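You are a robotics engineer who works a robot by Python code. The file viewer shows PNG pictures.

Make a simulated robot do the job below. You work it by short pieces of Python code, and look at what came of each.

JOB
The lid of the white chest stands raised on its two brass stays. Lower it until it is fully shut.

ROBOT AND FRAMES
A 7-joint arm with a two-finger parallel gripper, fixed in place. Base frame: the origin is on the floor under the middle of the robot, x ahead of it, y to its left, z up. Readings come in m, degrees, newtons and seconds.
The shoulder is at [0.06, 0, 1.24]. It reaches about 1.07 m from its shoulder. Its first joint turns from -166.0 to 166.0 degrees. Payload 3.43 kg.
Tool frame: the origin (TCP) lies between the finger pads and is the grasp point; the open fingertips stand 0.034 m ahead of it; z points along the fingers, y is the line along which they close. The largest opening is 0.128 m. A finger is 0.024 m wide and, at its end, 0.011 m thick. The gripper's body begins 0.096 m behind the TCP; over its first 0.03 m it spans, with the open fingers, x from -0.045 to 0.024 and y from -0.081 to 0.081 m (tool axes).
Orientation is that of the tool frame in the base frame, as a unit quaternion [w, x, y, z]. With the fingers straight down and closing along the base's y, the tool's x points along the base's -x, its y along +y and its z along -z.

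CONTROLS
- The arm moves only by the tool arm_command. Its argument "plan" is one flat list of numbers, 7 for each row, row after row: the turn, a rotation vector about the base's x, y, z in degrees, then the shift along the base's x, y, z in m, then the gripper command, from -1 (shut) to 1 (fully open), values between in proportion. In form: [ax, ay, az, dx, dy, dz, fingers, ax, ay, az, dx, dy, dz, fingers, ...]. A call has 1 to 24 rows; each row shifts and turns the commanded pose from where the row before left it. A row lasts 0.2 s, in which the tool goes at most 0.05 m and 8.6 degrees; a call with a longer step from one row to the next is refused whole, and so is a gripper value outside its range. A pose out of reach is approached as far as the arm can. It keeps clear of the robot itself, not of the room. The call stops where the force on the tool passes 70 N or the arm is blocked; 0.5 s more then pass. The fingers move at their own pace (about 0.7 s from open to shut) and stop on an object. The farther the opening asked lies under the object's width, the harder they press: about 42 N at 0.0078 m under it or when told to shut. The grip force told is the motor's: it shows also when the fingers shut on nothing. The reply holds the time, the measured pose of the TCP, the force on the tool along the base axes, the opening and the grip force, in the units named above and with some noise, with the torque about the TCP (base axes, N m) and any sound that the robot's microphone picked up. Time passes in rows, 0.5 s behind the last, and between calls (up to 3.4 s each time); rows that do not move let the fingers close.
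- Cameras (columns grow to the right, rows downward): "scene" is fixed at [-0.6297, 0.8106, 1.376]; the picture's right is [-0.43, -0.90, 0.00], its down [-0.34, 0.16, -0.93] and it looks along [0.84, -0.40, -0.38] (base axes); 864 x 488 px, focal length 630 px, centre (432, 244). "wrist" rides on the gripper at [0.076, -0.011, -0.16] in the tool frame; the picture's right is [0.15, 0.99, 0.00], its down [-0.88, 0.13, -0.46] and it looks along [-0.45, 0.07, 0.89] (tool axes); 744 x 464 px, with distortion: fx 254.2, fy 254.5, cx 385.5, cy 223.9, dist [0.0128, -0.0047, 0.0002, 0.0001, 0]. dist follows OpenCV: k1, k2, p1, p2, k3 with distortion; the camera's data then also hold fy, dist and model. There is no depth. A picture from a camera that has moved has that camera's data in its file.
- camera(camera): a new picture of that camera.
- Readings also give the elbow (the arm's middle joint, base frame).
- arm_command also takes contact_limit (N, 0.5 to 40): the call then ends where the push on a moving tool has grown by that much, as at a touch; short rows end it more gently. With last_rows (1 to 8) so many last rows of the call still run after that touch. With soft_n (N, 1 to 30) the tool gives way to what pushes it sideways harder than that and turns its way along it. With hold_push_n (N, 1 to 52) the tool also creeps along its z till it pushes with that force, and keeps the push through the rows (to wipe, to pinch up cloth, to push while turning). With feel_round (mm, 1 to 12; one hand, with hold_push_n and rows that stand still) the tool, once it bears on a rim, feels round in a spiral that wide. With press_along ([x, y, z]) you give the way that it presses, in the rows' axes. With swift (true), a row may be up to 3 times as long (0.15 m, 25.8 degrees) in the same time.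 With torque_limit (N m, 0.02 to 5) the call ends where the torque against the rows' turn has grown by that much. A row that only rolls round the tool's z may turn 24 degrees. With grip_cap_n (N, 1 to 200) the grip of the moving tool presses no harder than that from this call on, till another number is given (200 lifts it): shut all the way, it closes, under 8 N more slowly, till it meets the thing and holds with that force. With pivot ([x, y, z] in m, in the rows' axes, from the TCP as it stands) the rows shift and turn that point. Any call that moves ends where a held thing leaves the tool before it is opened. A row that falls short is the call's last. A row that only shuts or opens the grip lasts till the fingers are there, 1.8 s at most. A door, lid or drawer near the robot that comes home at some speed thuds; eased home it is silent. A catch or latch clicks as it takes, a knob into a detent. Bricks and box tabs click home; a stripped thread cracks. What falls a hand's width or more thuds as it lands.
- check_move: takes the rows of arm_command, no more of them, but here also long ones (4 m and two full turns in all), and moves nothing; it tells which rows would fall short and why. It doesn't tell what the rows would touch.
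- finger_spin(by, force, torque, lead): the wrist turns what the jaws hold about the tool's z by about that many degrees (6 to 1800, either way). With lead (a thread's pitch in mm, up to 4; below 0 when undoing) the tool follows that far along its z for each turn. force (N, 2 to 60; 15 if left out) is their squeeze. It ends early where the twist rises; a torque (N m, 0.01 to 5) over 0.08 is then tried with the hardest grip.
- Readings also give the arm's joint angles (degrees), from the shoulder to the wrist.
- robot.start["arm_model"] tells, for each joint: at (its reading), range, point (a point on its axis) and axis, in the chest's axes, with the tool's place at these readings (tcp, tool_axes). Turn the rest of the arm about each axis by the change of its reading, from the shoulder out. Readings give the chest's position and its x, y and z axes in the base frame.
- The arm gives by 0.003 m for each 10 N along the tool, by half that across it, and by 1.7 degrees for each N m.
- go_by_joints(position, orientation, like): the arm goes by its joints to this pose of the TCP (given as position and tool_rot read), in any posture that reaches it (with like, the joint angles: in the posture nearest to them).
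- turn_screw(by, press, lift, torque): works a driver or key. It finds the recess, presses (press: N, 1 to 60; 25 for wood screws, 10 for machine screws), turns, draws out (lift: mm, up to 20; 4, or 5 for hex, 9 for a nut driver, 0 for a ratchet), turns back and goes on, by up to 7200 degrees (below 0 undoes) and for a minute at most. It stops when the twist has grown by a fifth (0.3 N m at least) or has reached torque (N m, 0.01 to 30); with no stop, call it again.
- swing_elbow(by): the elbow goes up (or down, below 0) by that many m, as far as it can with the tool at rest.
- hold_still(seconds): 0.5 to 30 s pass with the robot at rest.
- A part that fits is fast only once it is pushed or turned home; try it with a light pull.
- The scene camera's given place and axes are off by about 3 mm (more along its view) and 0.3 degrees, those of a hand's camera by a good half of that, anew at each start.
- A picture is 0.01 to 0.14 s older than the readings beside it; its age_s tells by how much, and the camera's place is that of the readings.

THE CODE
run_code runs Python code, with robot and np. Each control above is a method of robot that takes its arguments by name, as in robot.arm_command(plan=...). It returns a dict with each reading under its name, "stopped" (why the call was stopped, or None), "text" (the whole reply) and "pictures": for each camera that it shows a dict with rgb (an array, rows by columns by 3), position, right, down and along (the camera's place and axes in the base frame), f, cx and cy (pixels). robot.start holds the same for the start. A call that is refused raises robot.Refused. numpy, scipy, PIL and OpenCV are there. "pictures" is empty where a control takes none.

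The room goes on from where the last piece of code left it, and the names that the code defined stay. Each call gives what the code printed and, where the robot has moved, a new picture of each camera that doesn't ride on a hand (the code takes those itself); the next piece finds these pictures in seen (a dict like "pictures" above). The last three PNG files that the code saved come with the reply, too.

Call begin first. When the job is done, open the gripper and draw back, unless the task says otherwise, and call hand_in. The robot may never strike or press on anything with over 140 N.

Request:
begin()

```text
The code runs in /workdir/runs/start0.
time_s: 0.0
position: [0.1386, 0.4612, 1.2197]
tool_rot: [0.0, 0.001, 1.0, 0.0]
wrist_force: [0.3, 0.3, -0.1]
wrist_torque: [-0.02, -0.01, 0.02]
width: 0.1282
gripper_force: 0.0
joint angles: [-25.6, 105.4, -68.4, 113.0, -66.9, 102.9, -35.8]
elbow: [0.4186, 0.2151, 1.3715]
chest position: [0.0603, 0.0, 1.2397]
chest axes: [[1.0, -0.0002, 0.0001], [0.0002, 1.0, -0.0001], [-0.0001, 0.0001, 1.0]]
at 0 s; pictures: scene
```

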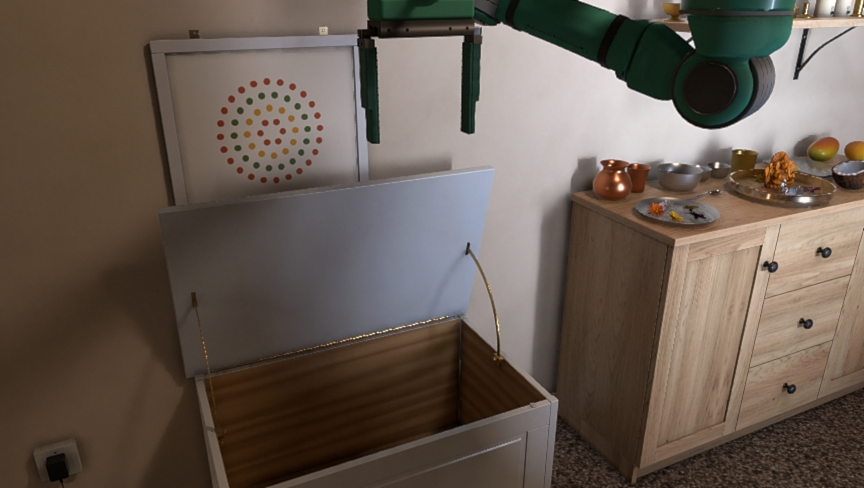

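```python
import numpy as np, cv2
from PIL import Image
print({k:(v if k!='pictures' else list(v.keys())) for k,v in robot.start.items()})
s=robot.start['pictures']['scene']
print({k:v for k,v in s.items() if k!='rgb'})
Image.fromarray(s['rgb']).resize((1728,976),Image.LANCZOS).save('scene0.png')
r=robot.camera(camera='wrist')
print(r.keys())
w=r['pictures']['wrist']
print({k:v for k,v in w.items() if k!='rgb'})
Image.fromarray(w['rgb']).save('w0.png')
```

```text
{'stopped': None, 'text': 'time_s: 0.0\nposition: [0.1386, 0.4612, 1.2197]\ntool_rot: [0.0, 0.001, 1.0, 0.0]\nwrist_force: [0.3, 0.3, -0.1]\nwrist_torque: [-0.02, -0.01, 0.02]\nwidth: 0.1282\ngripper_force: 0.0\njoint angles: [-25.6, 105.4, -68.4, 113.0, -66.9, 102.9, -35.8]\nelbow: [0.4186, 0.2151, 1.3715]\nchest position: [0.0603, 0.0, 1.2397]\nchest axes: [[1.0, -0.0002, 0.0001], [0.0002, 1.0, -0.0001], [-0.0001, 0.0001, 1.0]]', 'time_s': 0.0, 'position': [0.1386, 0.4612, 1.2197], 'tool_rot': [0.0, 0.001, 1.0, 0.0], 'wrist_force': [0.3, 0.3, -0.1], 'wrist_torque': [-0.02, -0.01, 0.02], 'width': 0.1282, 'gripper_force': 0.0, 'joint angles': [-25.6, 105.4, -68.4, 113.0, -66.9, 102.9, -35.8], 'elbow': [0.4186, 0.2151, 1.3715], 'chest position': [0.0603, 0.0, 1.2397], 'chest axes': [[1.0, -0.0002, 0.0001], [0.0002, 1.0, -0.0001], [-0.0001, 0.0001, 1.0]], 'pictures': ['scene', 'wrist'], 'arm_model': {'at': [-25.57, 105.41, -68.41, 112.99, -66.88, 102.86, -35.84], 'range': [[-164.0, 164.0], [-84.0, 124.0], [-147.0, 147.0], [2.0, 147.0], [-164.0, 164.0], [-115.0, 115.0], [-172.0, 172.0]], 'point': [[0.0001, -0.0001, 0.1002], [0.0001, -0.0001, 0.0002], [0.1135, 0.0541, 0.0348], [0.3582, 0.213, 0.13], [0.2855, 0.3116, 0.173], [0.0784, 0.4612, 0.2314], [0.0784, 0.4612, 0.1614]], 'axis': [[-0.0001, 0.0001, -1.0], [0.4315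, -0.9021, -0.0001], [0.8697, 0.416, 0.2656], [-0.064, -0.4386, 0.8964], [-0.7903, 0.5708, 0.2229], [-0.5856, -0.8106, -0.0003], [-0.0001, 0.0004, -1.0]], 'slides': [False, False, False, False, False, False, False], 'tcp': [0.0784, 0.4613, -0.0196], 'tool_axes': [[-1.0, 0.0001, 0.0001], [0.0001, 1.0, 0.0004], [-0.0001, 0.0004, -1.0]]}}
{'position': array([-0.6297,  0.8106,  1.376 ]), 'right': array([-0.4287, -0.9034,  0.    ]), 'down': array([-0.3419,  0.1622, -0.9256]), 'along': array([ 0.8362, -0.3969, -0.3784]), 'f': 630.0, 'cx': 432.0, 'cy': 244.0, 'age_s': 0.024}
dict_keys(['stopped', 'text', 'taken', 'pictures'])
{'position': array([0.0643, 0.4488, 1.3795]), 'right': array([-1.465e-01,  9.892e-01, -4.000e-04]), 'down': array([0.8809, 0.1307, 0.4548]), 'along': array([ 0.4499,  0.0663, -0.8906]), 'f': 254.2, 'cx': 385.5, 'cy': 223.9, 'fy': 254.5, 'dist': array([ 0.0128, -0.0047,  0.0002,  0.0001,  0.    ]), 'model': 'radial', 'age_s': 0.026}
at 0 s; pictures: scene0.png, w0.png
```

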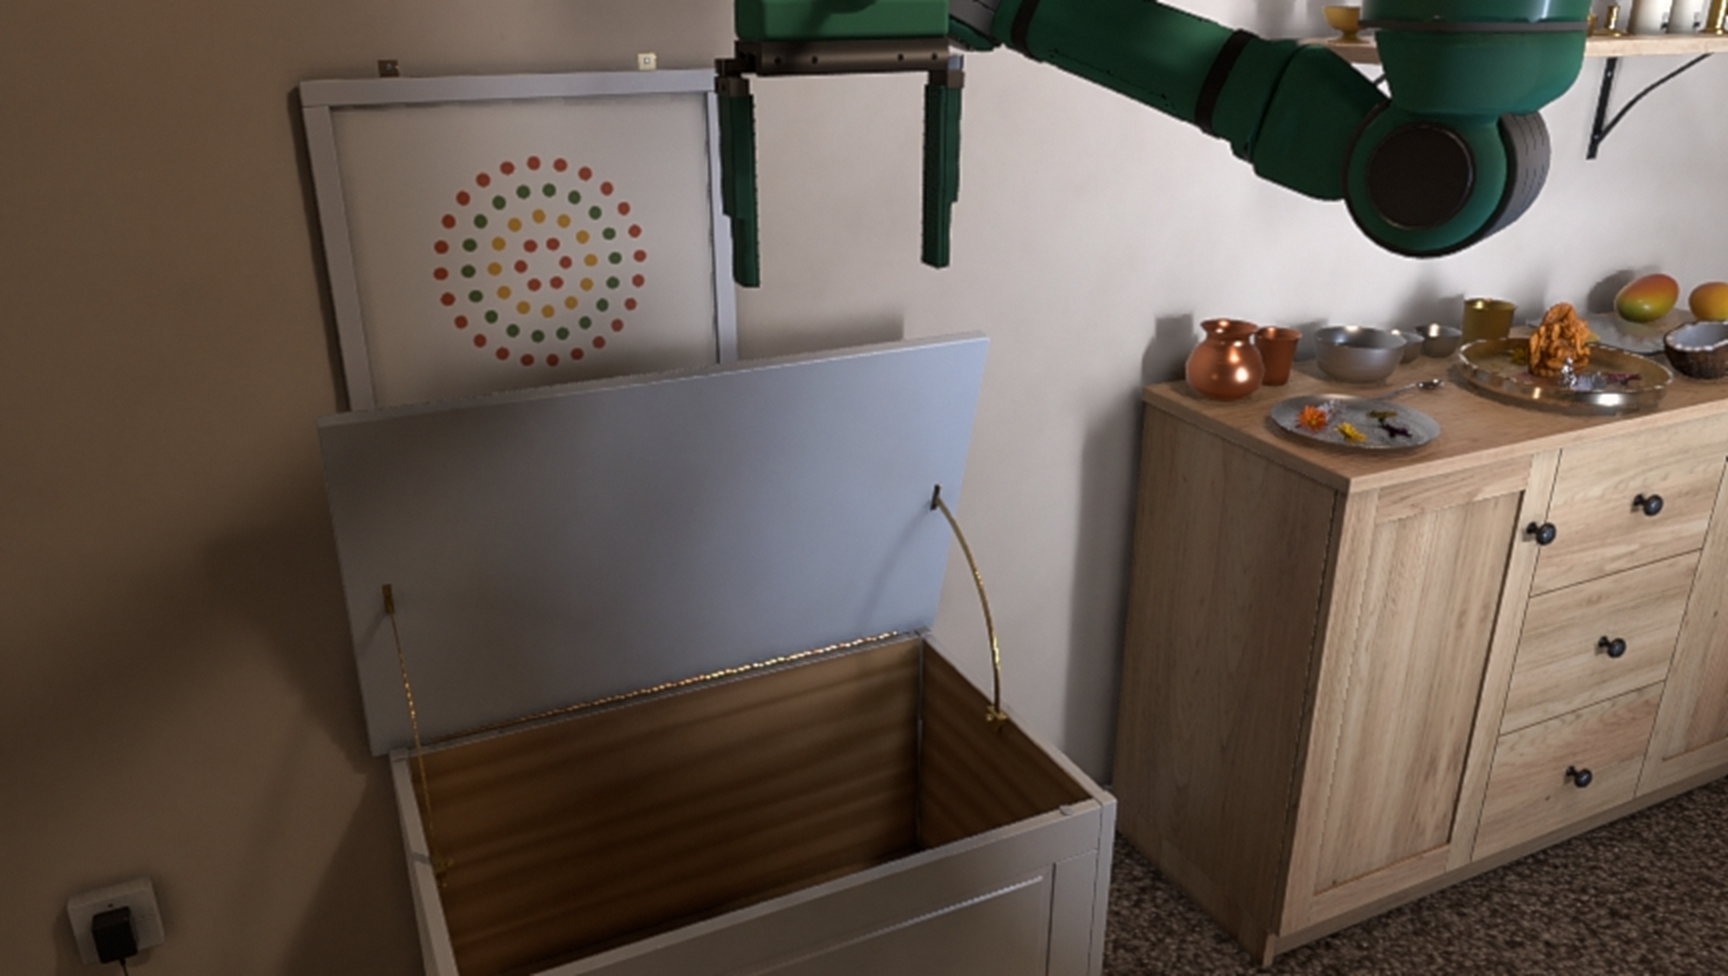

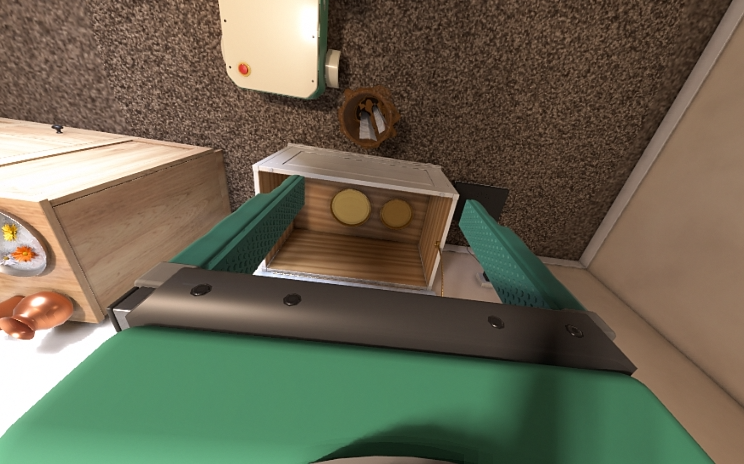

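```python
from scipy.spatial.transform import Rotation as R
def ray(c,u,v):
    if 'dist' in c:
        K=np.array([[c['f'],0,c['cx']],[0,c['fy'],c['cy']],[0,0,1]])
        p=cv2.undistortPoints(np.array([[[u,v]]],float),K,np.array(c['dist'],float))[0,0]
    else: p=[(u-c['cx'])/c['f'],(v-c['cy'])/c['f']]
    d=np.array(c['along'])+p[0]*np.array(c['right'])+p[1]*np.array(c['down'])
    return np.array(c['position']),d/np.linalg.norm(d)
def tri(*obs):
    A=np.zeros((3,3));b=np.zeros(3);rs=[]
    for c,u,v in obs:
        o,d=ray(c,u,v);M=np.eye(3)-np.outer(d,d);A+=M;b+=M@o;rs.append((o,M))
    p=np.linalg.solve(A,b)
    return p.round(4),[round(float(np.linalg.norm(M@(p-o))),4) for o,M in rs]
def proj(c,P):
    d=np.array(P)-c['position'];x=d@c['right']/(d@c['along']);y=d@c['down']/(d@c['along'])
    if 'dist' in c:
        k=c['dist'];r2=x*x+y*y;f=1+k[0]*r2+k[1]*r2*r2
        return np.array([c['cx']+c['f']*(x*f+2*k[2]*x*y+k[3]*(r2+2*x*x)),c['cy']+c['fy']*(y*f+k[2]*(r2+2*y*y)+2*k[3]*x*y)])
    return np.array([c['cx']+c['f']*x,c['cy']+c['f']*y])
def onplane(c,u,v,ax,val):
    o,d=ray(c,u,v);return (o+d*(val-o[ax])/d[ax]).round(4)
def crop(c,x0,y0,x1,y1,k,name,gamma=1):
    im=c['rgb'][y0:y1,x0:x1].astype(float)/255
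    im=(im**gamma*255).astype(np.uint8)
    Image.fromarray(im).resize(((x1-x0)*k,(y1-y0)*k),Image.BICUBIC).save(name)
s0=s;w0=w
crop(w0,230,70,530,320,5,'a.png')
crop(s0,420,150,580,430,5,'b.png',0.7)
crop(s0,140,190,300,470,5,'c.png',0.6)
print(tri((s0,557,399),(w0,253,165)))
print(tri((s0,497,357),(w0,263,215)))
print(tri((s0,221,433),(w0,439,247)))
```

```text
(array([0.3561, 0.0175, 0.4801]), [0.0004, 0.0004])
(array([0.5426, 0.0582, 0.5008]), [0.0109, 0.0109])
(array([0.5983, 0.7517, 0.4628]), [0.0064, 0.0064])
at 0 s; pictures: a.png, b.png, c.png
```

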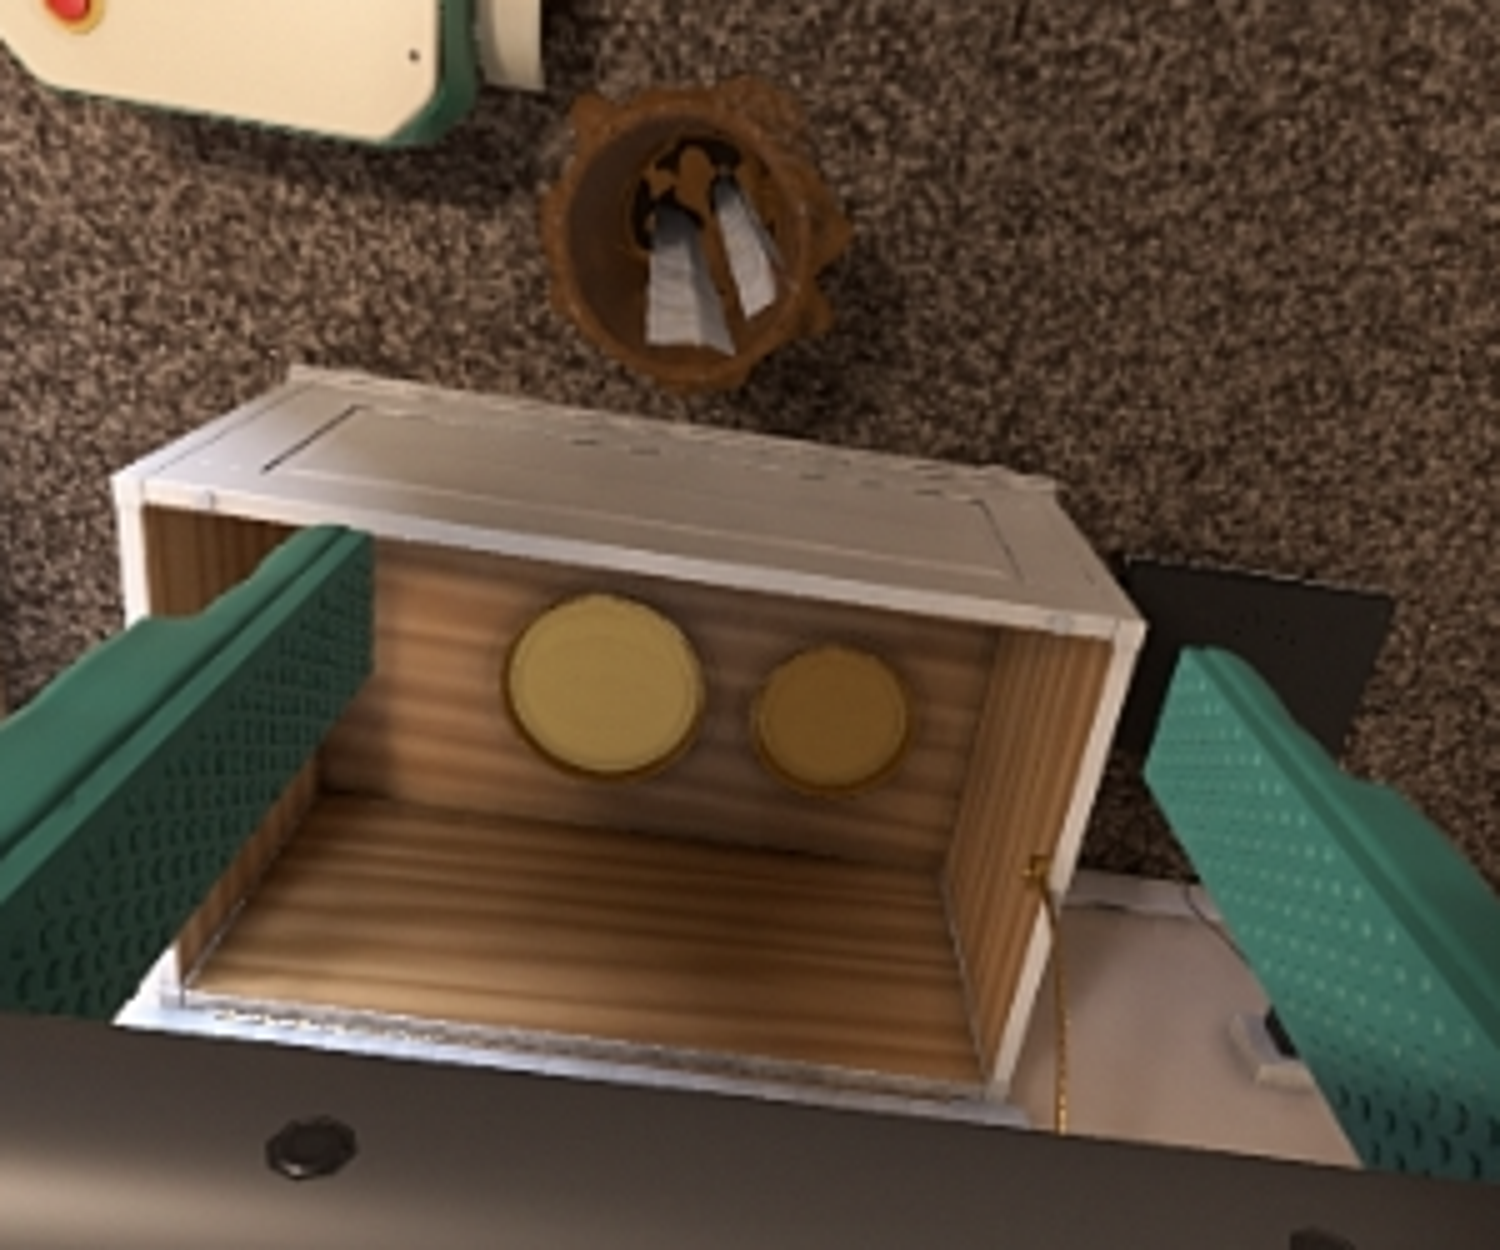

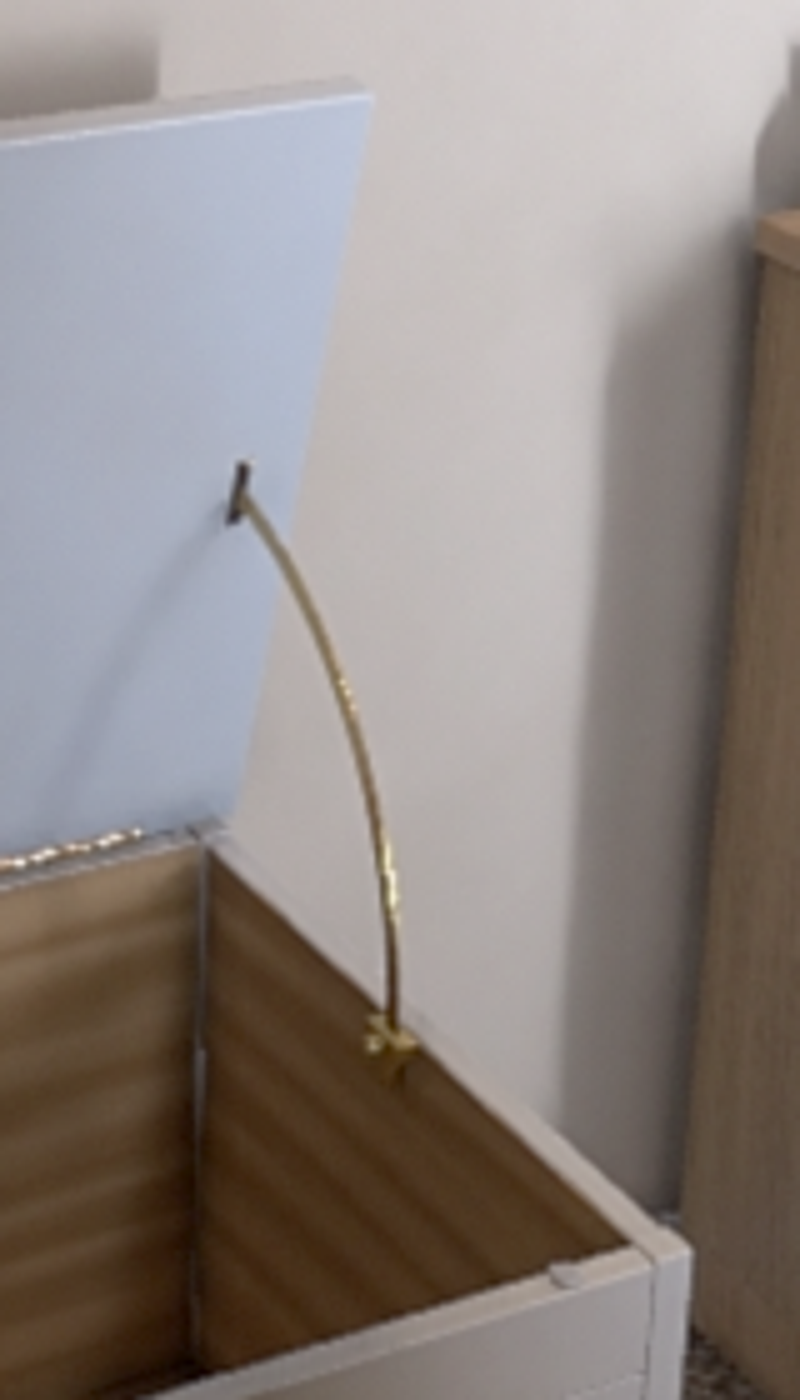

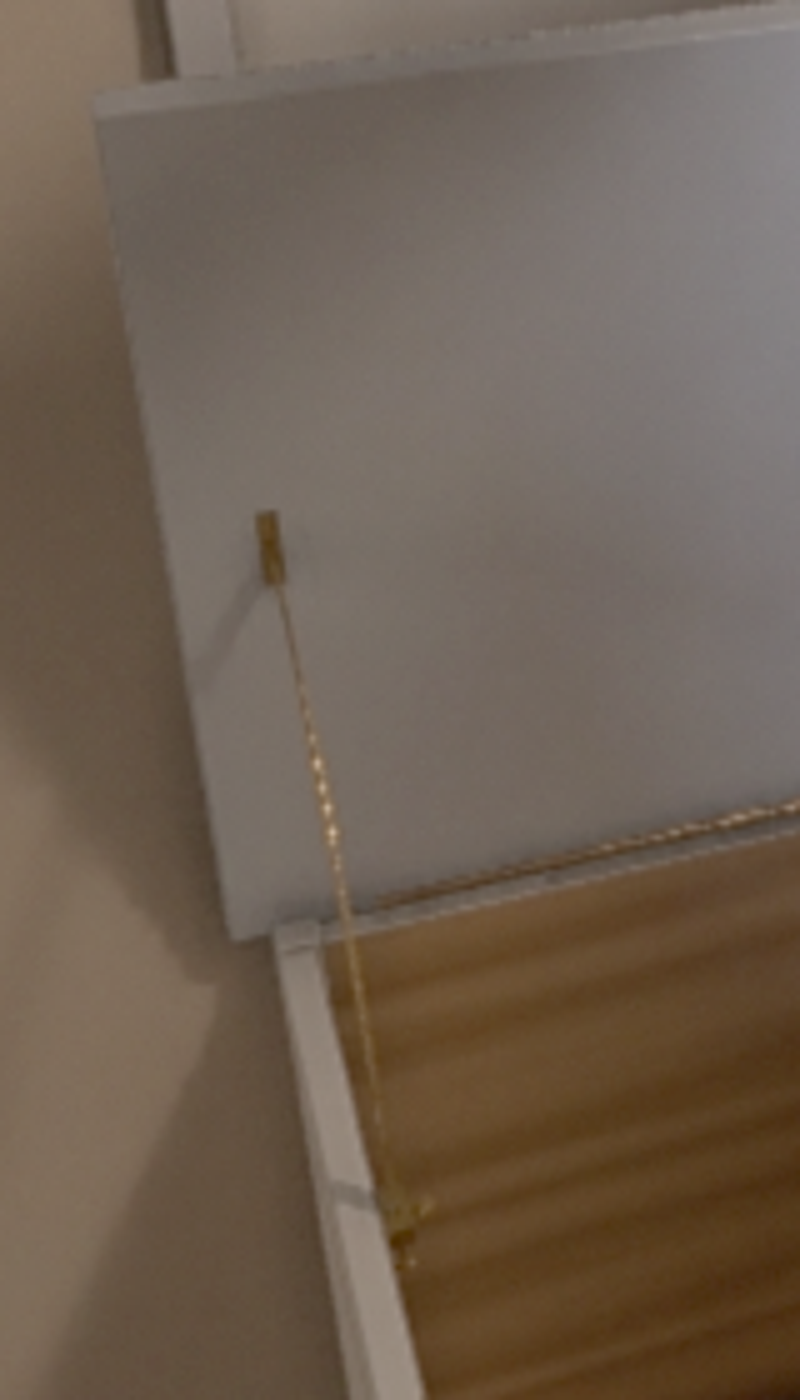

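```python
for n,(u,v) in dict(FR=(230+113/5,70+476/5),FL=(230+1146/5,70+622/5),BL=(230+1005/5,70+1100/5),BR=(230+162/5,70+1005/5)).items():
    print(n,onplane(w0,u-.5,v-.5,2,0.48))
for n,(u,v) in dict(FR=(420+692/5,150+1248/5),BR=(420+222/5,150+828/5),BL=(140+274/5,190+925/5)).items():
    print(n,onplane(s0,u-.5,v-.5,2,0.48))
for x in (0.74,0.76,0.78,0.8,0.82,0.85):
    print(x,onplane(s0,420+374/5-.5,150+95/5-.5,0,x),onplane(s0,140+95/5-.5,190+120/5-.5,0,x), onplane(s0,140+232/5-.5,190+942/5-.5,0,x))
def rot(q): return R.from_quat([q[1],q[2],q[3],q[0]])
def quat(r): q=r.as_quat(); return [q[3],q[0],q[1],q[2]]
print(robot.check_move(plan=[0,-35,0,0,0,0,1])['text'])
```

```text
FR [0.3554 0.014  0.48  ]
FL [0.3539 0.7683 0.48  ]
BL [0.8209 0.7683 0.48  ]
BR [0.8237 0.015  0.48  ]
FR [0.3551 0.0162 0.48  ]
BR [0.8101 0.0232 0.48  ]
BL [0.8273 0.7753 0.48  ]
0.74 [ 0.74   -0.0191  0.9371] [0.74   0.794  0.9362] [0.74   0.7966 0.5299]
0.76 [ 0.76   -0.0312  0.9307] [0.76   0.7938 0.9298] [0.76   0.7964 0.5175]
0.78 [ 0.78   -0.0433  0.9243] [0.78   0.7936 0.9233] [0.78   0.7962 0.5052]
0.8 [ 0.8    -0.0555  0.9179] [0.8    0.7933 0.9169] [0.8    0.796  0.4928]
0.82 [ 0.82   -0.0676  0.9115] [0.82   0.7931 0.9105] [0.82   0.7958 0.4804]
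0.85 [ 0.85   -0.0857  0.9019] [0.85   0.7927 0.9009] [0.85   0.7955 0.4619]
every row is in reach
at 0 s; pictures: scene
```

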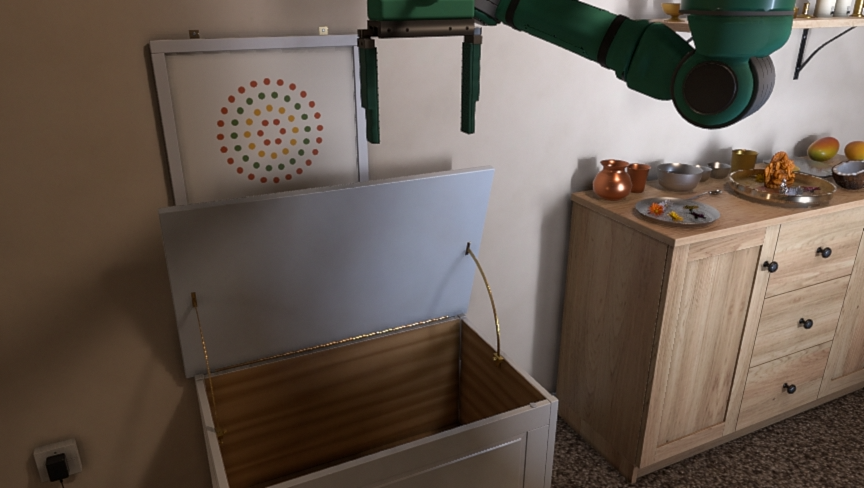

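```python
def show(r):
    print({k:r.get(k) for k in ('stopped','time_s','position','tool_rot','wrist_force','wrist_torque','width','gripper_force','joint angles','elbow')})
    for l in r['text'].split('\n'):
        if not any(l.startswith(k) for k in ('time_s','position','tool_rot','wrist_','width','gripper_force','joint angles','elbow','chest ')): print('  >>',l)
def snap(name='w.png',k=2):
    c=robot.camera(camera='wrist')['pictures']['wrist']
    Image.fromarray(c['rgb']).resize((744*k,464*k),Image.BICUBIC).save(name);return c
r=robot.arm_command(plan=[0,-5,0,0.012,-0.005,-0.002,1]*10)
show(r)
w1=snap()
```

```text
{'stopped': None, 'time_s': 2.3, 'position': [0.2425, 0.4183, 1.2019], 'tool_rot': [0.364, 0.001, 0.931, 0.002], 'wrist_force': [0.3, -0.7, 0.4], 'wrist_torque': [-0.01, 0.0, -0.01], 'width': 0.1282, 'gripper_force': 0.1, 'joint angles': [-25.5, 118.8, -84.3, 126.4, -84.9, 114.6, -31.9], 'elbow': [0.3844, 0.1994, 1.4516]}
  >> out of reach, approached as far as the arm can: row 9 (row 9: the arm would meet the robot's body; short by 0.005 m and 2.0 degrees)
  >> joints allow a turn about the tool's z of: [0.0, -140.0]
at 2 s; pictures: scene, w.png
```

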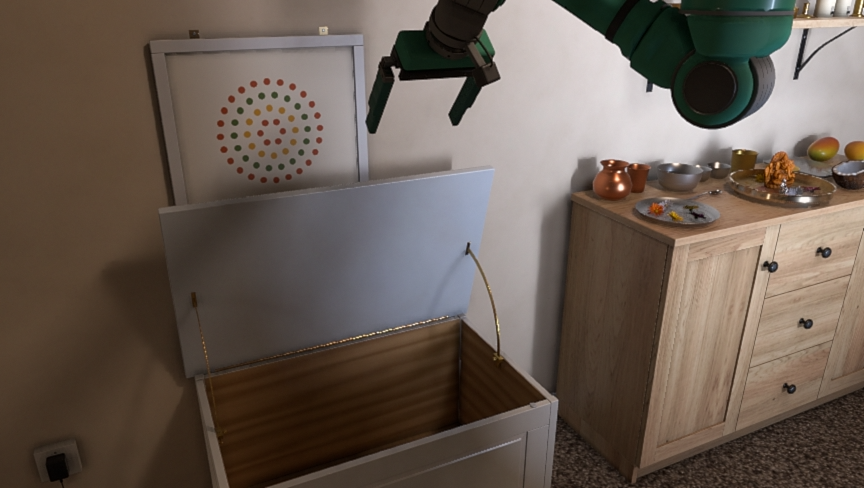

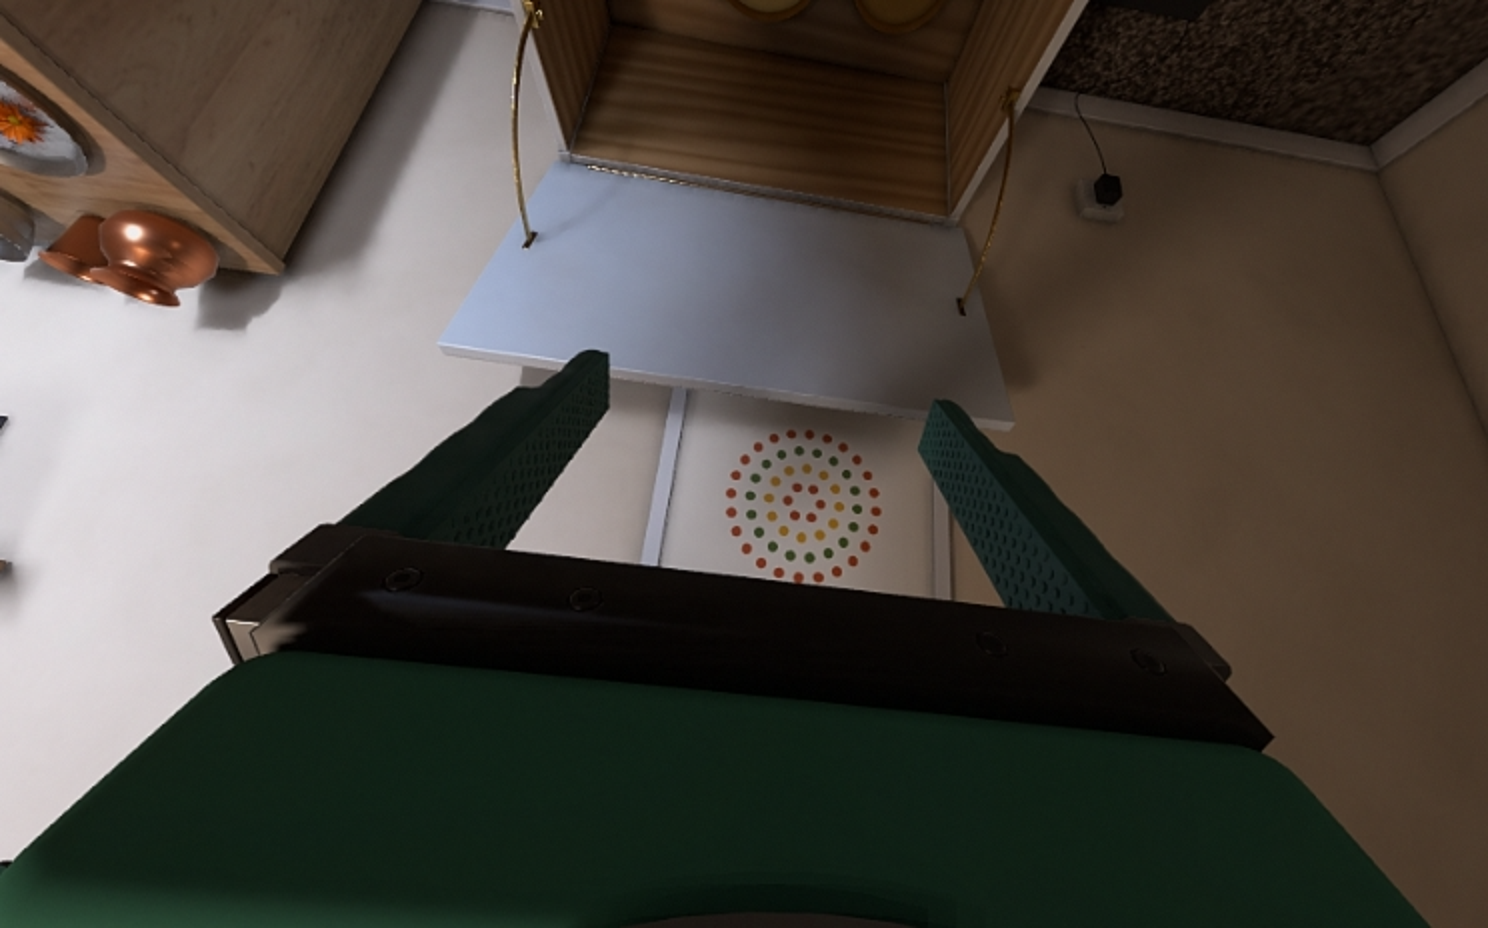

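```python
def h(u,v): return u/2-.25,v/2-.25
print('lid R under',tri((s0,420+374/5-.5,150+95/5-.5),(w1,*h(439,344))))
print('lid R top',tri((s0,420+357/5-.5,150+76/5-.5),(w1,*h(443,353))))
print('lid L under',tri((s0,140+95/5-.5,190+120/5-.5),(w1,*h(1015,423))))
print('lid L top',tri((s0,140+93/5-.5,190+93/5-.5),(w1,*h(1010,431))))
print('lid L hinge',tri((s0,140+232/5-.5,190+942/5-.5),(w1,*h(964,228))))
print('stay R',tri((s0,420+240/5-.5,150+493/5-.5),(w1,*h(529,240))))
print('stay L',tri((s0,140+270/5-.5,190+548/5-.5),(w1,*h(961,306))))
print('picture centre',tri((s0,*h(543,264)),(w1,*h(804,502))))
print('cabinet corner',tri((s0,*h(1143,388)),(w1,*h(284,274))))
print('cabinet front corner',onplane(s0,*h(1349,480),2,0.8))
crop(w1,200,60,330,200,8,'a.png');crop(w1,440,90,540,230,8,'b.png',0.7)
```

```text
lid R under (array([ 0.7107, -0.0021,  0.9466]), [0.0006, 0.0006])
lid R top (array([0.717 , 0.0037, 0.9558]), [0.0014, 0.0014])
lid L under (array([0.7134, 0.7944, 0.9447]), [0.0, 0.0])
lid L top (array([0.7255, 0.7932, 0.9525]), [0.0, 0.0])
lid L hinge (array([0.8402, 0.7954, 0.4676]), [0.0004, 0.0004])
stay R (array([0.7734, 0.0339, 0.7093]), [0.0024, 0.0024])
stay L (array([0.7745, 0.751 , 0.709 ]), [0.0011, 0.0011])
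picture centre (array([0.8612, 0.5213, 1.0595]), [0.0002, 0.0002])
cabinet corner (array([ 0.8409, -0.3557,  0.7934]), [0.0002, 0.0002])
cabinet front corner [ 0.413 -0.343  0.8  ]
at 2 s; pictures: a.png, b.png
```

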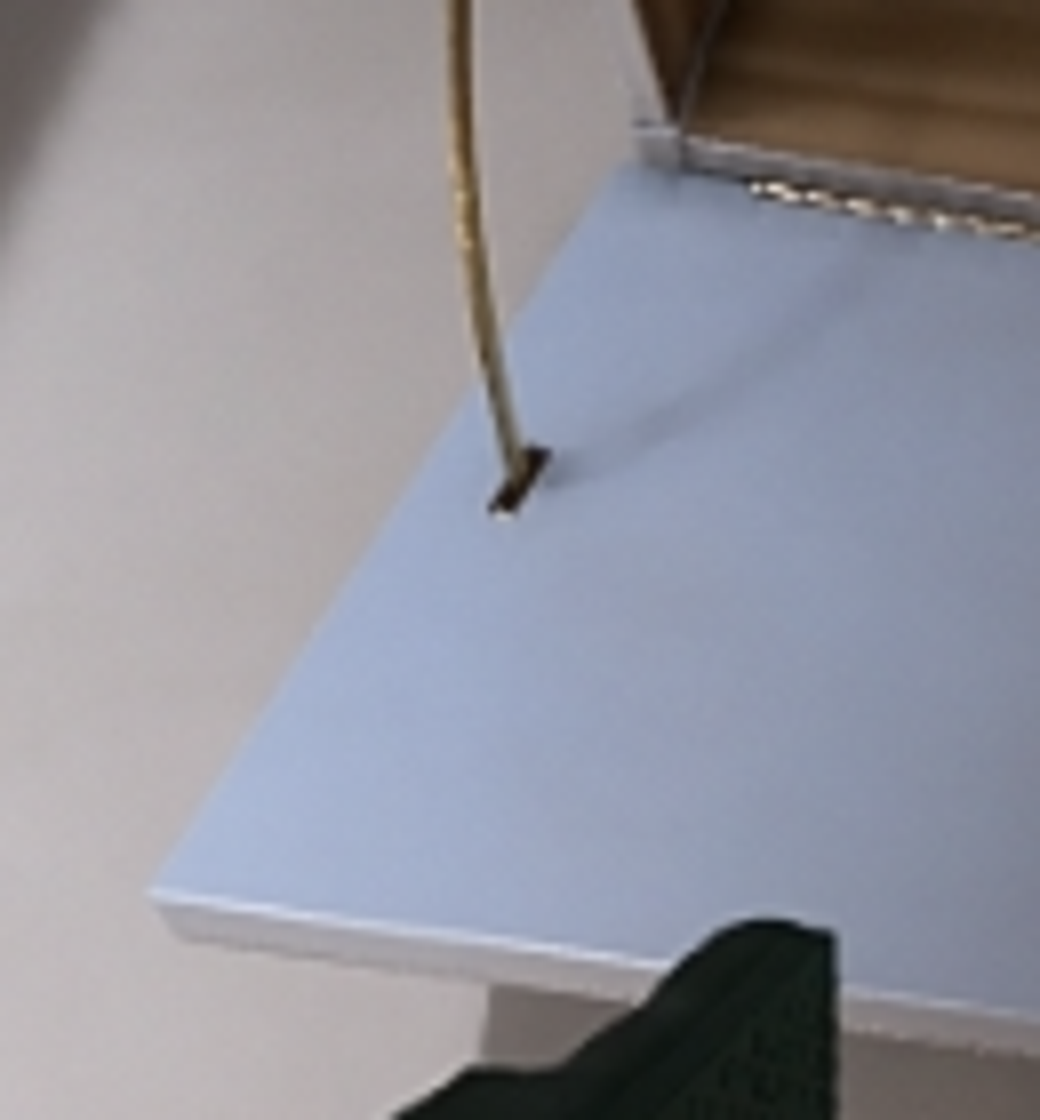

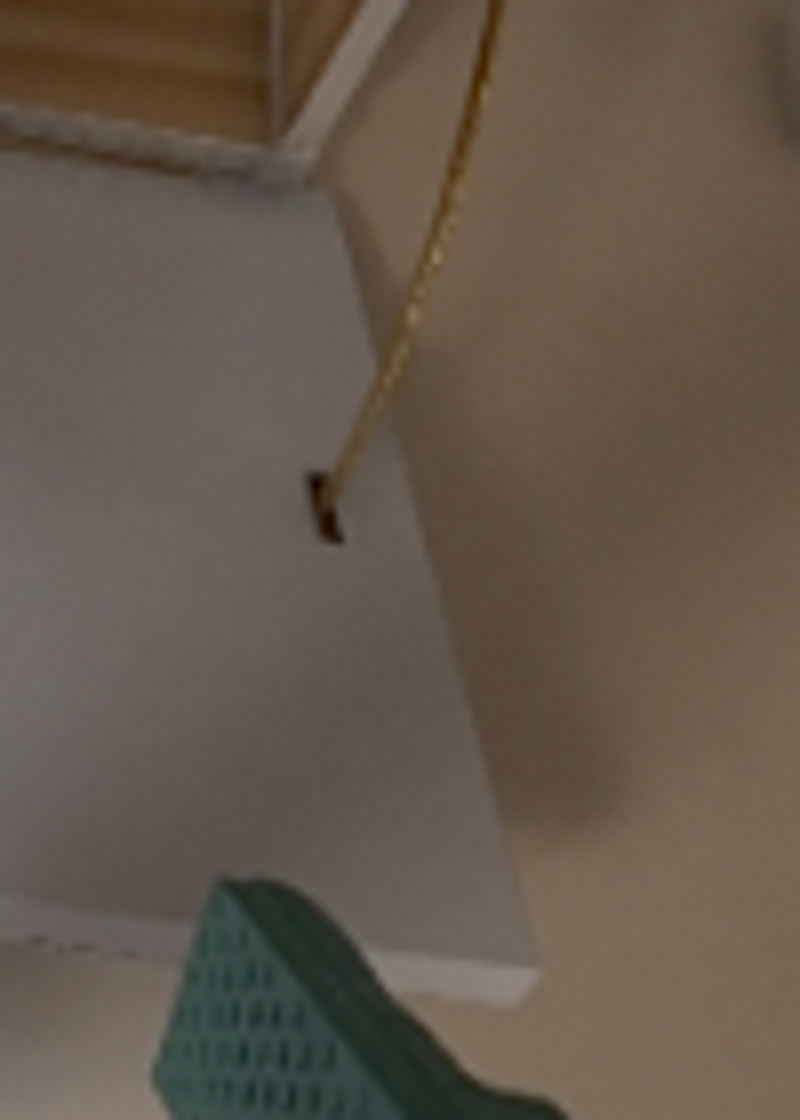

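```python
M=robot.start['arm_model'];CH=np.array([0.0603,0,1.2397])
def fk(q):
    Rt=R.identity();t=np.zeros(3);pts=[]
    for i in range(7):
        p=np.array(M['point'][i]);a=np.array(M['axis'][i]);a=a/np.linalg.norm(a)
        pts.append(Rt.apply(p)+t+CH)
        Ri=R.from_rotvec(a*np.radians(q[i]-M['at'][i]))
        t=t+Rt.apply(p-Ri.apply(p));Rt=Rt*Ri
    return Rt.apply(M['tcp'])+t+CH,Rt*R.from_matrix(np.array(M['tool_axes']).T),np.array(pts)
print(fk(r['joint angles'])[0],quat(fk(r['joint angles'])[1]))
H=np.array([0.832,0.48])
def lidpose(th,rad,y,off=0.012,sx=1,dth=0):
    a=np.radians(th);u=np.array([-np.cos(a),0,np.sin(a)]);n=np.array([np.sin(a),0,np.cos(a)])
    p=np.array([H[0],y,H[1]])+rad*u+off*n
    a=np.radians(th+dth);z=np.array([np.cos(a),0,-np.sin(a)]);x=np.array([0,sx,0.]);
    return p,R.from_matrix(np.array([x,np.cross(z,x),z]).T)
def rows_from(p,Rr,poses,g):
    out=[]
    for P,Q in poses:
        out+=list(np.degrees((Q*Rr.inv()).as_rotvec()))+list(P-p)+[g];p,Rr=P,Q
    return [float(v) for v in out]
cur=r
for sx in (1,-1):
  for y in (0.2,0.3,0.39):
    poses=[lidpose(75,0.62,y,sx=sx)]+[lidpose(t,0.50,y,sx=sx) for t in (75,65,55,45,35,25,15,10,5,0)]+[lidpose(0,0.56,y,sx=sx)]
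    c=robot.check_move(plan=rows_from(np.array(cur['position']),rot(cur['tool_rot']),poses,1))
    print(sx,y,c['text'])
```

```text
[0.2424877  0.41898238 1.20278598] [np.float64(0.36367387048927374), np.float64(0.0012598619457794673), np.float64(0.9315251697235812), np.float64(0.0007660565787996425)]
1 0.2 would fall short: row 7, 8, 9, 10, 11, 12 (row 7: joint 3, 5 at its end (1 is at the shoulder); short by 0.075 m and 9.0 degrees; another posture of the arm reaches the last pose)
1 0.3 would fall short: row 8, 9, 10, 11, 12 (row 8: joint 3, 6 at its end (1 is at the shoulder); short by 0.065 m and 8.0 degrees; another posture of the arm reaches the last pose)
1 0.39 would fall short: row 11, 12 (row 11: the arm is stretched; short by 0.015 m and 2.0 degrees; no clear posture reaches the last pose from here; it does with the tool turned by [0.0, 30.0, 0.0] degrees about the base axes)
-1 0.2 would fall short: row 1, 2, 3, 7, 8, 9, 10, 11, 12 (row 1: joint 7 at its end (1 is at the shoulder); short by 0.073 m and 13.0 degrees; another posture of the arm reaches the last pose)
-1 0.3 would fall short: row 1, 2, 3, 8, 9, 10, 11, 12 (row 1: joint 7 at its end (1 is at the shoulder); short by 0.059 m and 11.0 degrees; another posture of the arm reaches the last pose)
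-1 0.39 would fall short: row 1, 2, 3, 11, 12 (row 1: joint 7 at its end (1 is at the shoulder); short by 0.052 m and 11.0 degrees; no clear posture reaches the last pose from here; it does with the tool turned by [0.0, 30.0, 0.0] degrees about the base axes)
at 2 s; pictures: scene
```

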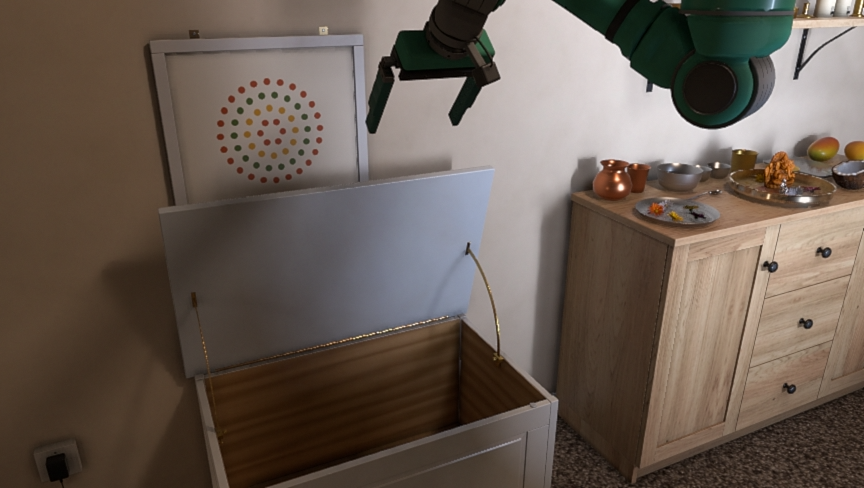

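```python
from scipy.optimize import least_squares
RG=np.array(M['range'])
AX=[np.array(a)/np.linalg.norm(a) for a in M['axis']];PT=[np.array(p) for p in M['point']];T0=np.array(M['tool_axes']).T
def rod(a,t):
    K=np.array([[0,-a[2],a[1]],[a[2],0,-a[0]],[-a[1],a[0],0]]);return np.eye(3)+np.sin(t)*K+(1-np.cos(t))*K@K
def fkj(q):
    Rt=np.eye(3);t=np.zeros(3);pts=[];ax=[]
    for i in range(7):
        pts.append(Rt@PT[i]+t+CH);ax.append(Rt@AX[i])
        Ri=rod(AX[i],np.radians(q[i]-M['at'][i]));t=t+Rt@(PT[i]-Ri@PT[i]);Rt=Rt@Ri
    p=Rt@M['tcp']+t+CH;pts=np.array(pts);ax=np.array(ax)
    return p,Rt@T0,pts,np.vstack([np.cross(ax,p-pts).T,ax.T])
def ik(P,Q,q0,it=60,cen=0.0):
    q=np.array(q0,float);Qm=Q.as_matrix();mid=RG.mean(1);half=(RG[:,1]-RG[:,0])/2
    for k in range(it):
        p,Rm,pts,J=fkj(q);e=np.r_[P-p,R.from_matrix(Qm@Rm.T).as_rotvec()]
        if np.linalg.norm(e)<1e-4 and (cen==0 or k>15): break
        Ji=J.T@np.linalg.inv(J@J.T+1e-4*np.eye(6));dq=Ji@e
        if cen and k<15: dq+=(np.eye(7)-Ji@J)@(-cen*((q-mid)/half)**5)
        dq*=min(1,0.3/max(1e-9,np.abs(dq).max()));q=np.clip(q+np.degrees(dq),RG[:,0],RG[:,1])
    return q,np.linalg.norm(e),pts
rng=np.random.default_rng(0)
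for y in (0.15,0.22,0.3):
    sols=[]
    for k in range(25):
        q,e,pts=ik(*lidpose(0,0.505,y),rng.uniform(RG[:,0],RG[:,1])*0.8,cen=0.3)
        if e>1e-3: continue
        tr=[q];ok=True
        for th in range(5,80,10):
            q,e,p2=ik(*lidpose(th,0.505,y),q,cen=0.1);tr.append(q)
            if e>1e-3: ok=False;break
        if ok: sols.append((np.array(tr),pts[3],p2[3]))
    print('y',y)
    seenk=set()
    for tr,e0,e1 in sols:
        key=tuple((tr[0]/40).round());
        if key in seenk: continue
        seenk.add(key)
        print(tr[0].round(),tr[-1].round(),'margin',np.minimum(tr-RG[:,0],RG[:,1]-tr).min().round(),e0.round(2),e1.round(2))
```

```text
y 0.15
[ 125.  -36.   13.   56.   48. -110.  -80.] [ 122.  -74. -103.   97.  -67.  -92.   56.] margin 3.0 [0.18 0.19 0.86] [0.32 0.33 1.13]
[-79. -15.  -2.  56.  83.  85.  49.] [ -55.   65.   66.   97.  122.  101. -119.] margin 2.0 [ 0.05 -0.07  0.81] [0.32 0.3  1.07]
[ 70. -36. -11.  56. 116. -75. -75.] [ 122.  -74. -103.   97.  -66.  -92.   56.] margin 7.0 [-0.01  0.21  0.87] [0.32 0.33 1.13]
[ 110.  -37.    6.   56.   67. -101.  -74.] [ 122.  -74. -103.   97.  -67.  -92.   56.] margin 4.0 [0.14 0.22 0.87] [0.32 0.33 1.13]
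[ 89. -37.  -3.  56.  92. -87. -72.] [ 122.  -74. -103.   97.  -67.  -92.   56.] margin 7.0 [0.06 0.23 0.87] [0.32 0.33 1.13]
[ 18. -26. -26.  56.   7.  59.  75.] [ 122.  -73. -104.   97.  -66.  -93.   57.] margin 7.0 [-0.09  0.07  0.83] [0.32 0.33 1.12]
[-21. -19. -23.  56.  48.  68.  57.] [ 122.  -74. -103.   97.  -66.  -92.   56.] margin 7.0 [-0.04 -0.02  0.82] [0.32 0.33 1.13]
[ 21. -27. -26.  56.   2.  59.  78.] [ 122.  -73. -104.   97.  -65.  -93.   57.] margin 7.0 [-0.09  0.08  0.84] [0.32 0.33 1.12]
y 0.22
[ 88. -39.  -4.  49.  95. -86. -80.] [ 118.  -74. -104.   92.  -68.  -90.   64.] margin 2.0 [0.05 0.24 0.88] [0.29 0.35 1.13]
[ 58. -35. -25.  49. -39.  68.  90.] [ 118.  -73. -106.   92.  -66.  -92.   65.] margin 11.0 [-0.04  0.19  0.86] [0.29 0.35 1.12]
[ 36. -28. -38.  49.  -2.  63.  75.] [ 118.  -74. -105.   92.  -67.  -91.   65.] margin 10.0 [-0.06  0.12  0.84] [0.29 0.35 1.13]
[ 82. -39.  -9.  49. 103. -82. -81.] [ 118.  -74. -104.   92.  -68.  -90.   64.] margin 3.0 [0.03 0.24 0.88] [0.29 0.35 1.13]
y 0.3
[ 44. -17. -81.  35.  37.  74.  57.] [ 115.  -75. -105.   85.  -69.  -88.   74.] margin 0.0 [-0.    0.11  0.82] [0.27 0.37 1.14]
[-40.  10. -73.  35. 113.  97.  51.] [ 115.  -75. -105.   85.  110.   88. -106.] margin 9.0 [0.1  0.09 0.81] [0.27 0.37 1.14]
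[-77.   5. -13.  35.  91.  89.  49.] [-60.  63.  57.  85. 126. 101. -99.] margin 6.0 [0.07 0.08 0.81] [0.29 0.33 1.06]
[-38.  17. -99.  35. 138. 103.  56.] [ 115.  -75. -105.   85.  110.   88. -106.] margin 8.0 [0.13 0.11 0.82] [0.27 0.37 1.14]
[ 68. -34. -33.  35. -39.  74.  80.] [ 115.  -74. -106.   85.  -68.  -89.   75.] margin 10.0 [0.   0.21 0.86] [0.27 0.37 1.13]
[ 50. -24. -62.  35.  10.  70.  65.] [ 115.  -75. -105.   85.  -69.  -89.   74.] margin 5.0 [-0.02  0.15  0.84] [0.27 0.37 1.14]
[ 53. -27. -56.  35.  -0.  70.  68.] [ 115.  -75. -105.   85.  -69.  -89.   74.] margin 9.0 [-0.02  0.16  0.84] [0.27 0.37 1.14]
[-132.   23.  113.   35.   16.   71.   63.] [-67.  91.  95.  85. -87. -71.  71.] margin 7.0 [-0.01  0.14  0.83] [0.27 0.38 1.25]
[ 47. -21. -70.  35.  22.  71.  61.] [ 115.  -75. -105.   85.  -69.  -88.   74.] margin 1.0 [-0.01  0.13  0.83] [0.27 0.37 1.14]
at 2 s; pictures: none, as the robot has not moved
```

```python
from scipy.spatial.transform import Slerp
def state():
    return robot.hold_still(seconds=0.5)
def goto(P,Q,g,step=0.03,astep=6,check=True,**kw):
    global cur
    p=np.array(cur['position']);Rr=rot(cur['tool_rot']);P=np.array(P,float)
    dv=np.degrees((Q*Rr.inv()).as_rotvec());n=int(max(1,np.ceil(np.linalg.norm(P-p)/step),np.ceil(np.linalg.norm(dv)/astep)))
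    row=[float(v) for v in list(dv/n)+list((P-p)/n)+[g]]
    if check:
        c=robot.check_move(plan=[float(v) for v in list(dv)+list(P-p)+[g]])
        if 'every row' not in c['text']: print('CHECK',c['text']);return None
    while n>0:
        m=min(n,24);cur=robot.arm_command(plan=row*m,**kw);n-=m
        if cur['stopped']: break
    show(cur);return cur
DOWN=rot([0,0,1,0])
goto([0.40,0.42,1.05],R.from_euler('y',15,degrees=True)*DOWN,1)
w2=snap()
```

```text
{'stopped': None, 'time_s': 4.9, 'position': [0.3991, 0.4221, 1.0505], 'tool_rot': [-0.132, -0.003, 0.991, 0.0], 'wrist_force': [-0.8, 0.8, 0.0], 'wrist_torque': [0.01, 0.0, -0.01], 'width': 0.1282, 'gripper_force': 0.0, 'joint angles': [0.2, 89.0, -81.9, 100.7, -74.6, 95.2, -78.0], 'elbow': [0.4931, 0.0381, 1.2374]}
  >> joints allow a turn about the tool's z of: [240.0, -90.0]
at 5 s; pictures: scene, w.png
```

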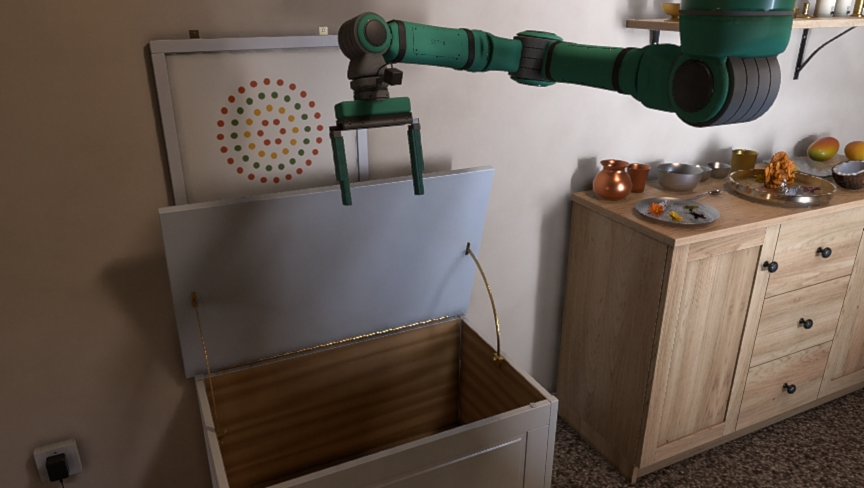

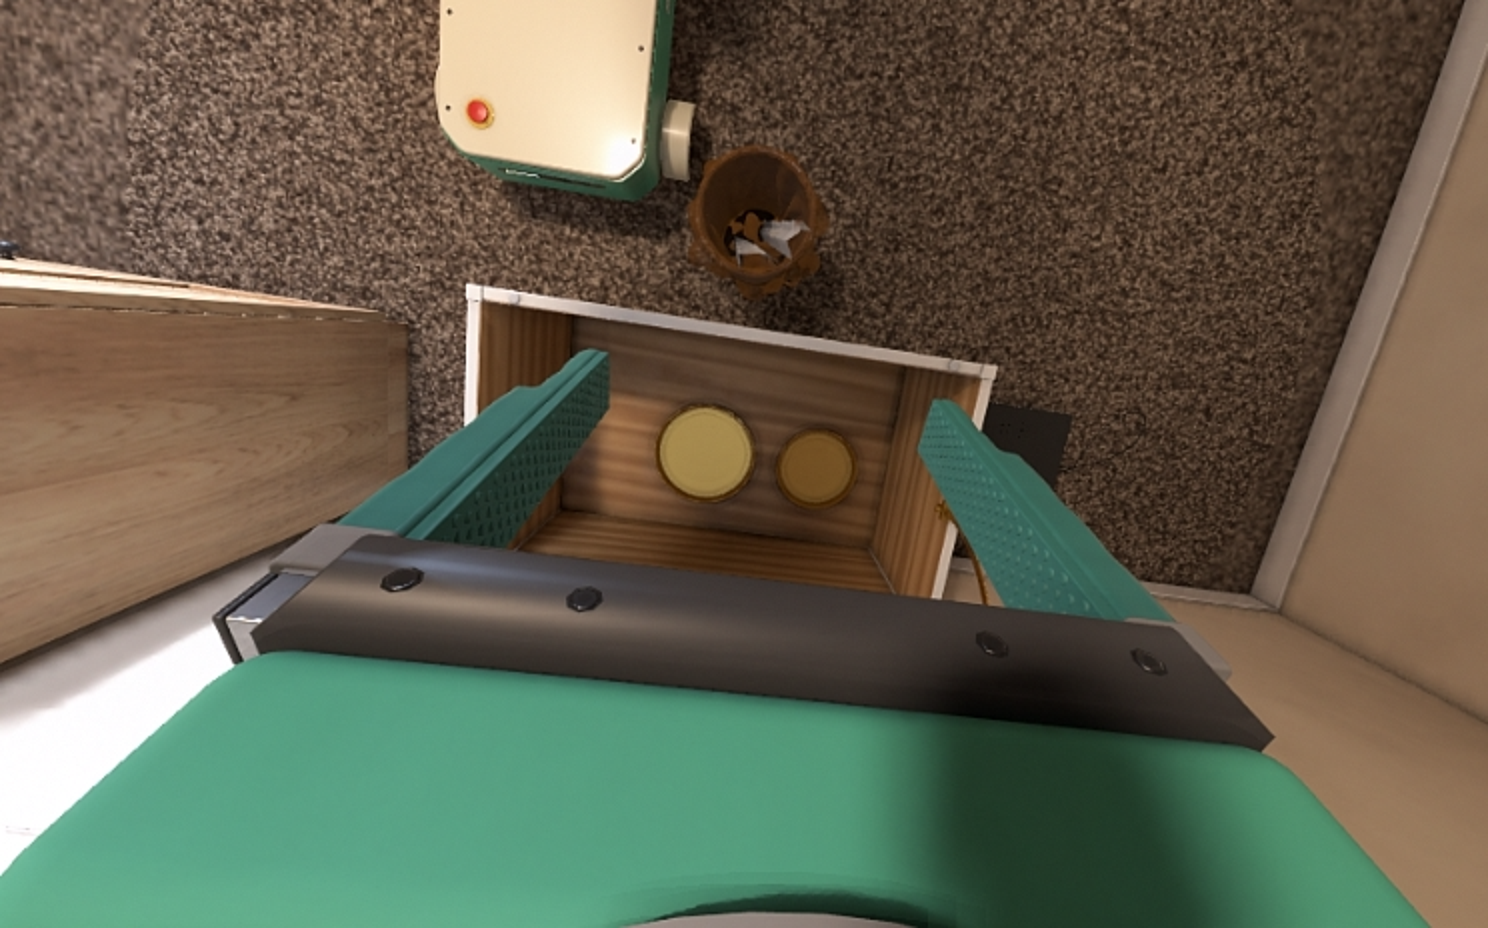

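```python
print('pot rim centre',tri((w0,230+682/5-.5,70+235/5-.5),(w2,*h(756,214))))
print('red button',tri((w0,244,69),(w2,*h(478,111))))
print('screw',tri((w0,313,88.5),(w2,*h(633,141))))
print('FR',tri((w0,230+113/5-.5,70+476/5-.5),(w2,*h(466,284)),(s0,420+692/5-.5,150+1248/5-.5)))
print('FL',tri((w0,230+1146/5-.5,70+622/5-.5),(w2,*h(997,366))))
print('bumper',tri((w0,230+208/5-.5,70+499/5-.5),(w2,*h(515,298)),(s0,420+566/5-.5,150+1273/5-.5)))
for y in (0.2,0.25,0.3,0.34):
    poses=[lidpose(75,0.62,y)]+[lidpose(t,0.50,y) for t in (75,65,55,45,35,25,15,10,5,0)]+[lidpose(0,0.56,y)]
    c=robot.check_move(plan=rows_from(np.array(cur['position']),rot(cur['tool_rot']),poses,1))
    print(y,c['text'])
```

```text
pot rim centre (array([0.1572, 0.3854, 0.2689]), [0.0032, 0.0032])
red button (array([ 0.0623, -0.1035,  0.2296]), [0.0003, 0.0003])
screw (array([0.0877, 0.1778, 0.3019]), [0.0004, 0.0004])
FR (array([0.3544, 0.0159, 0.481 ]), [0.0013, 0.0007, 0.001])
FL (array([0.3542, 0.7693, 0.4814]), [0.0015, 0.0015])
bumper (array([0.3621, 0.0812, 0.4817]), [0.0012, 0.0005, 0.0007])
0.2 would fall short: row 7, 8, 9, 10, 11, 12 (row 7: joint 3, 5 at its end (1 is at the shoulder); short by 0.076 m and 9.0 degrees; another posture of the arm reaches the last pose)
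0.25 would fall short: row 7, 8, 9, 10, 11, 12 (row 7: joint 3, 5, 6 at its end (1 is at the shoulder); short by 0.022 m and 3.0 degrees; another posture of the arm reaches the last pose)
0.3 would fall short: row 8, 9, 10, 11, 12 (row 8: joint 3, 6 at its end (1 is at the shoulder); short by 0.065 m and 8.0 degrees; another posture of the arm reaches the last pose)
0.34 every row is in reach
at 5 s; pictures: scene
```

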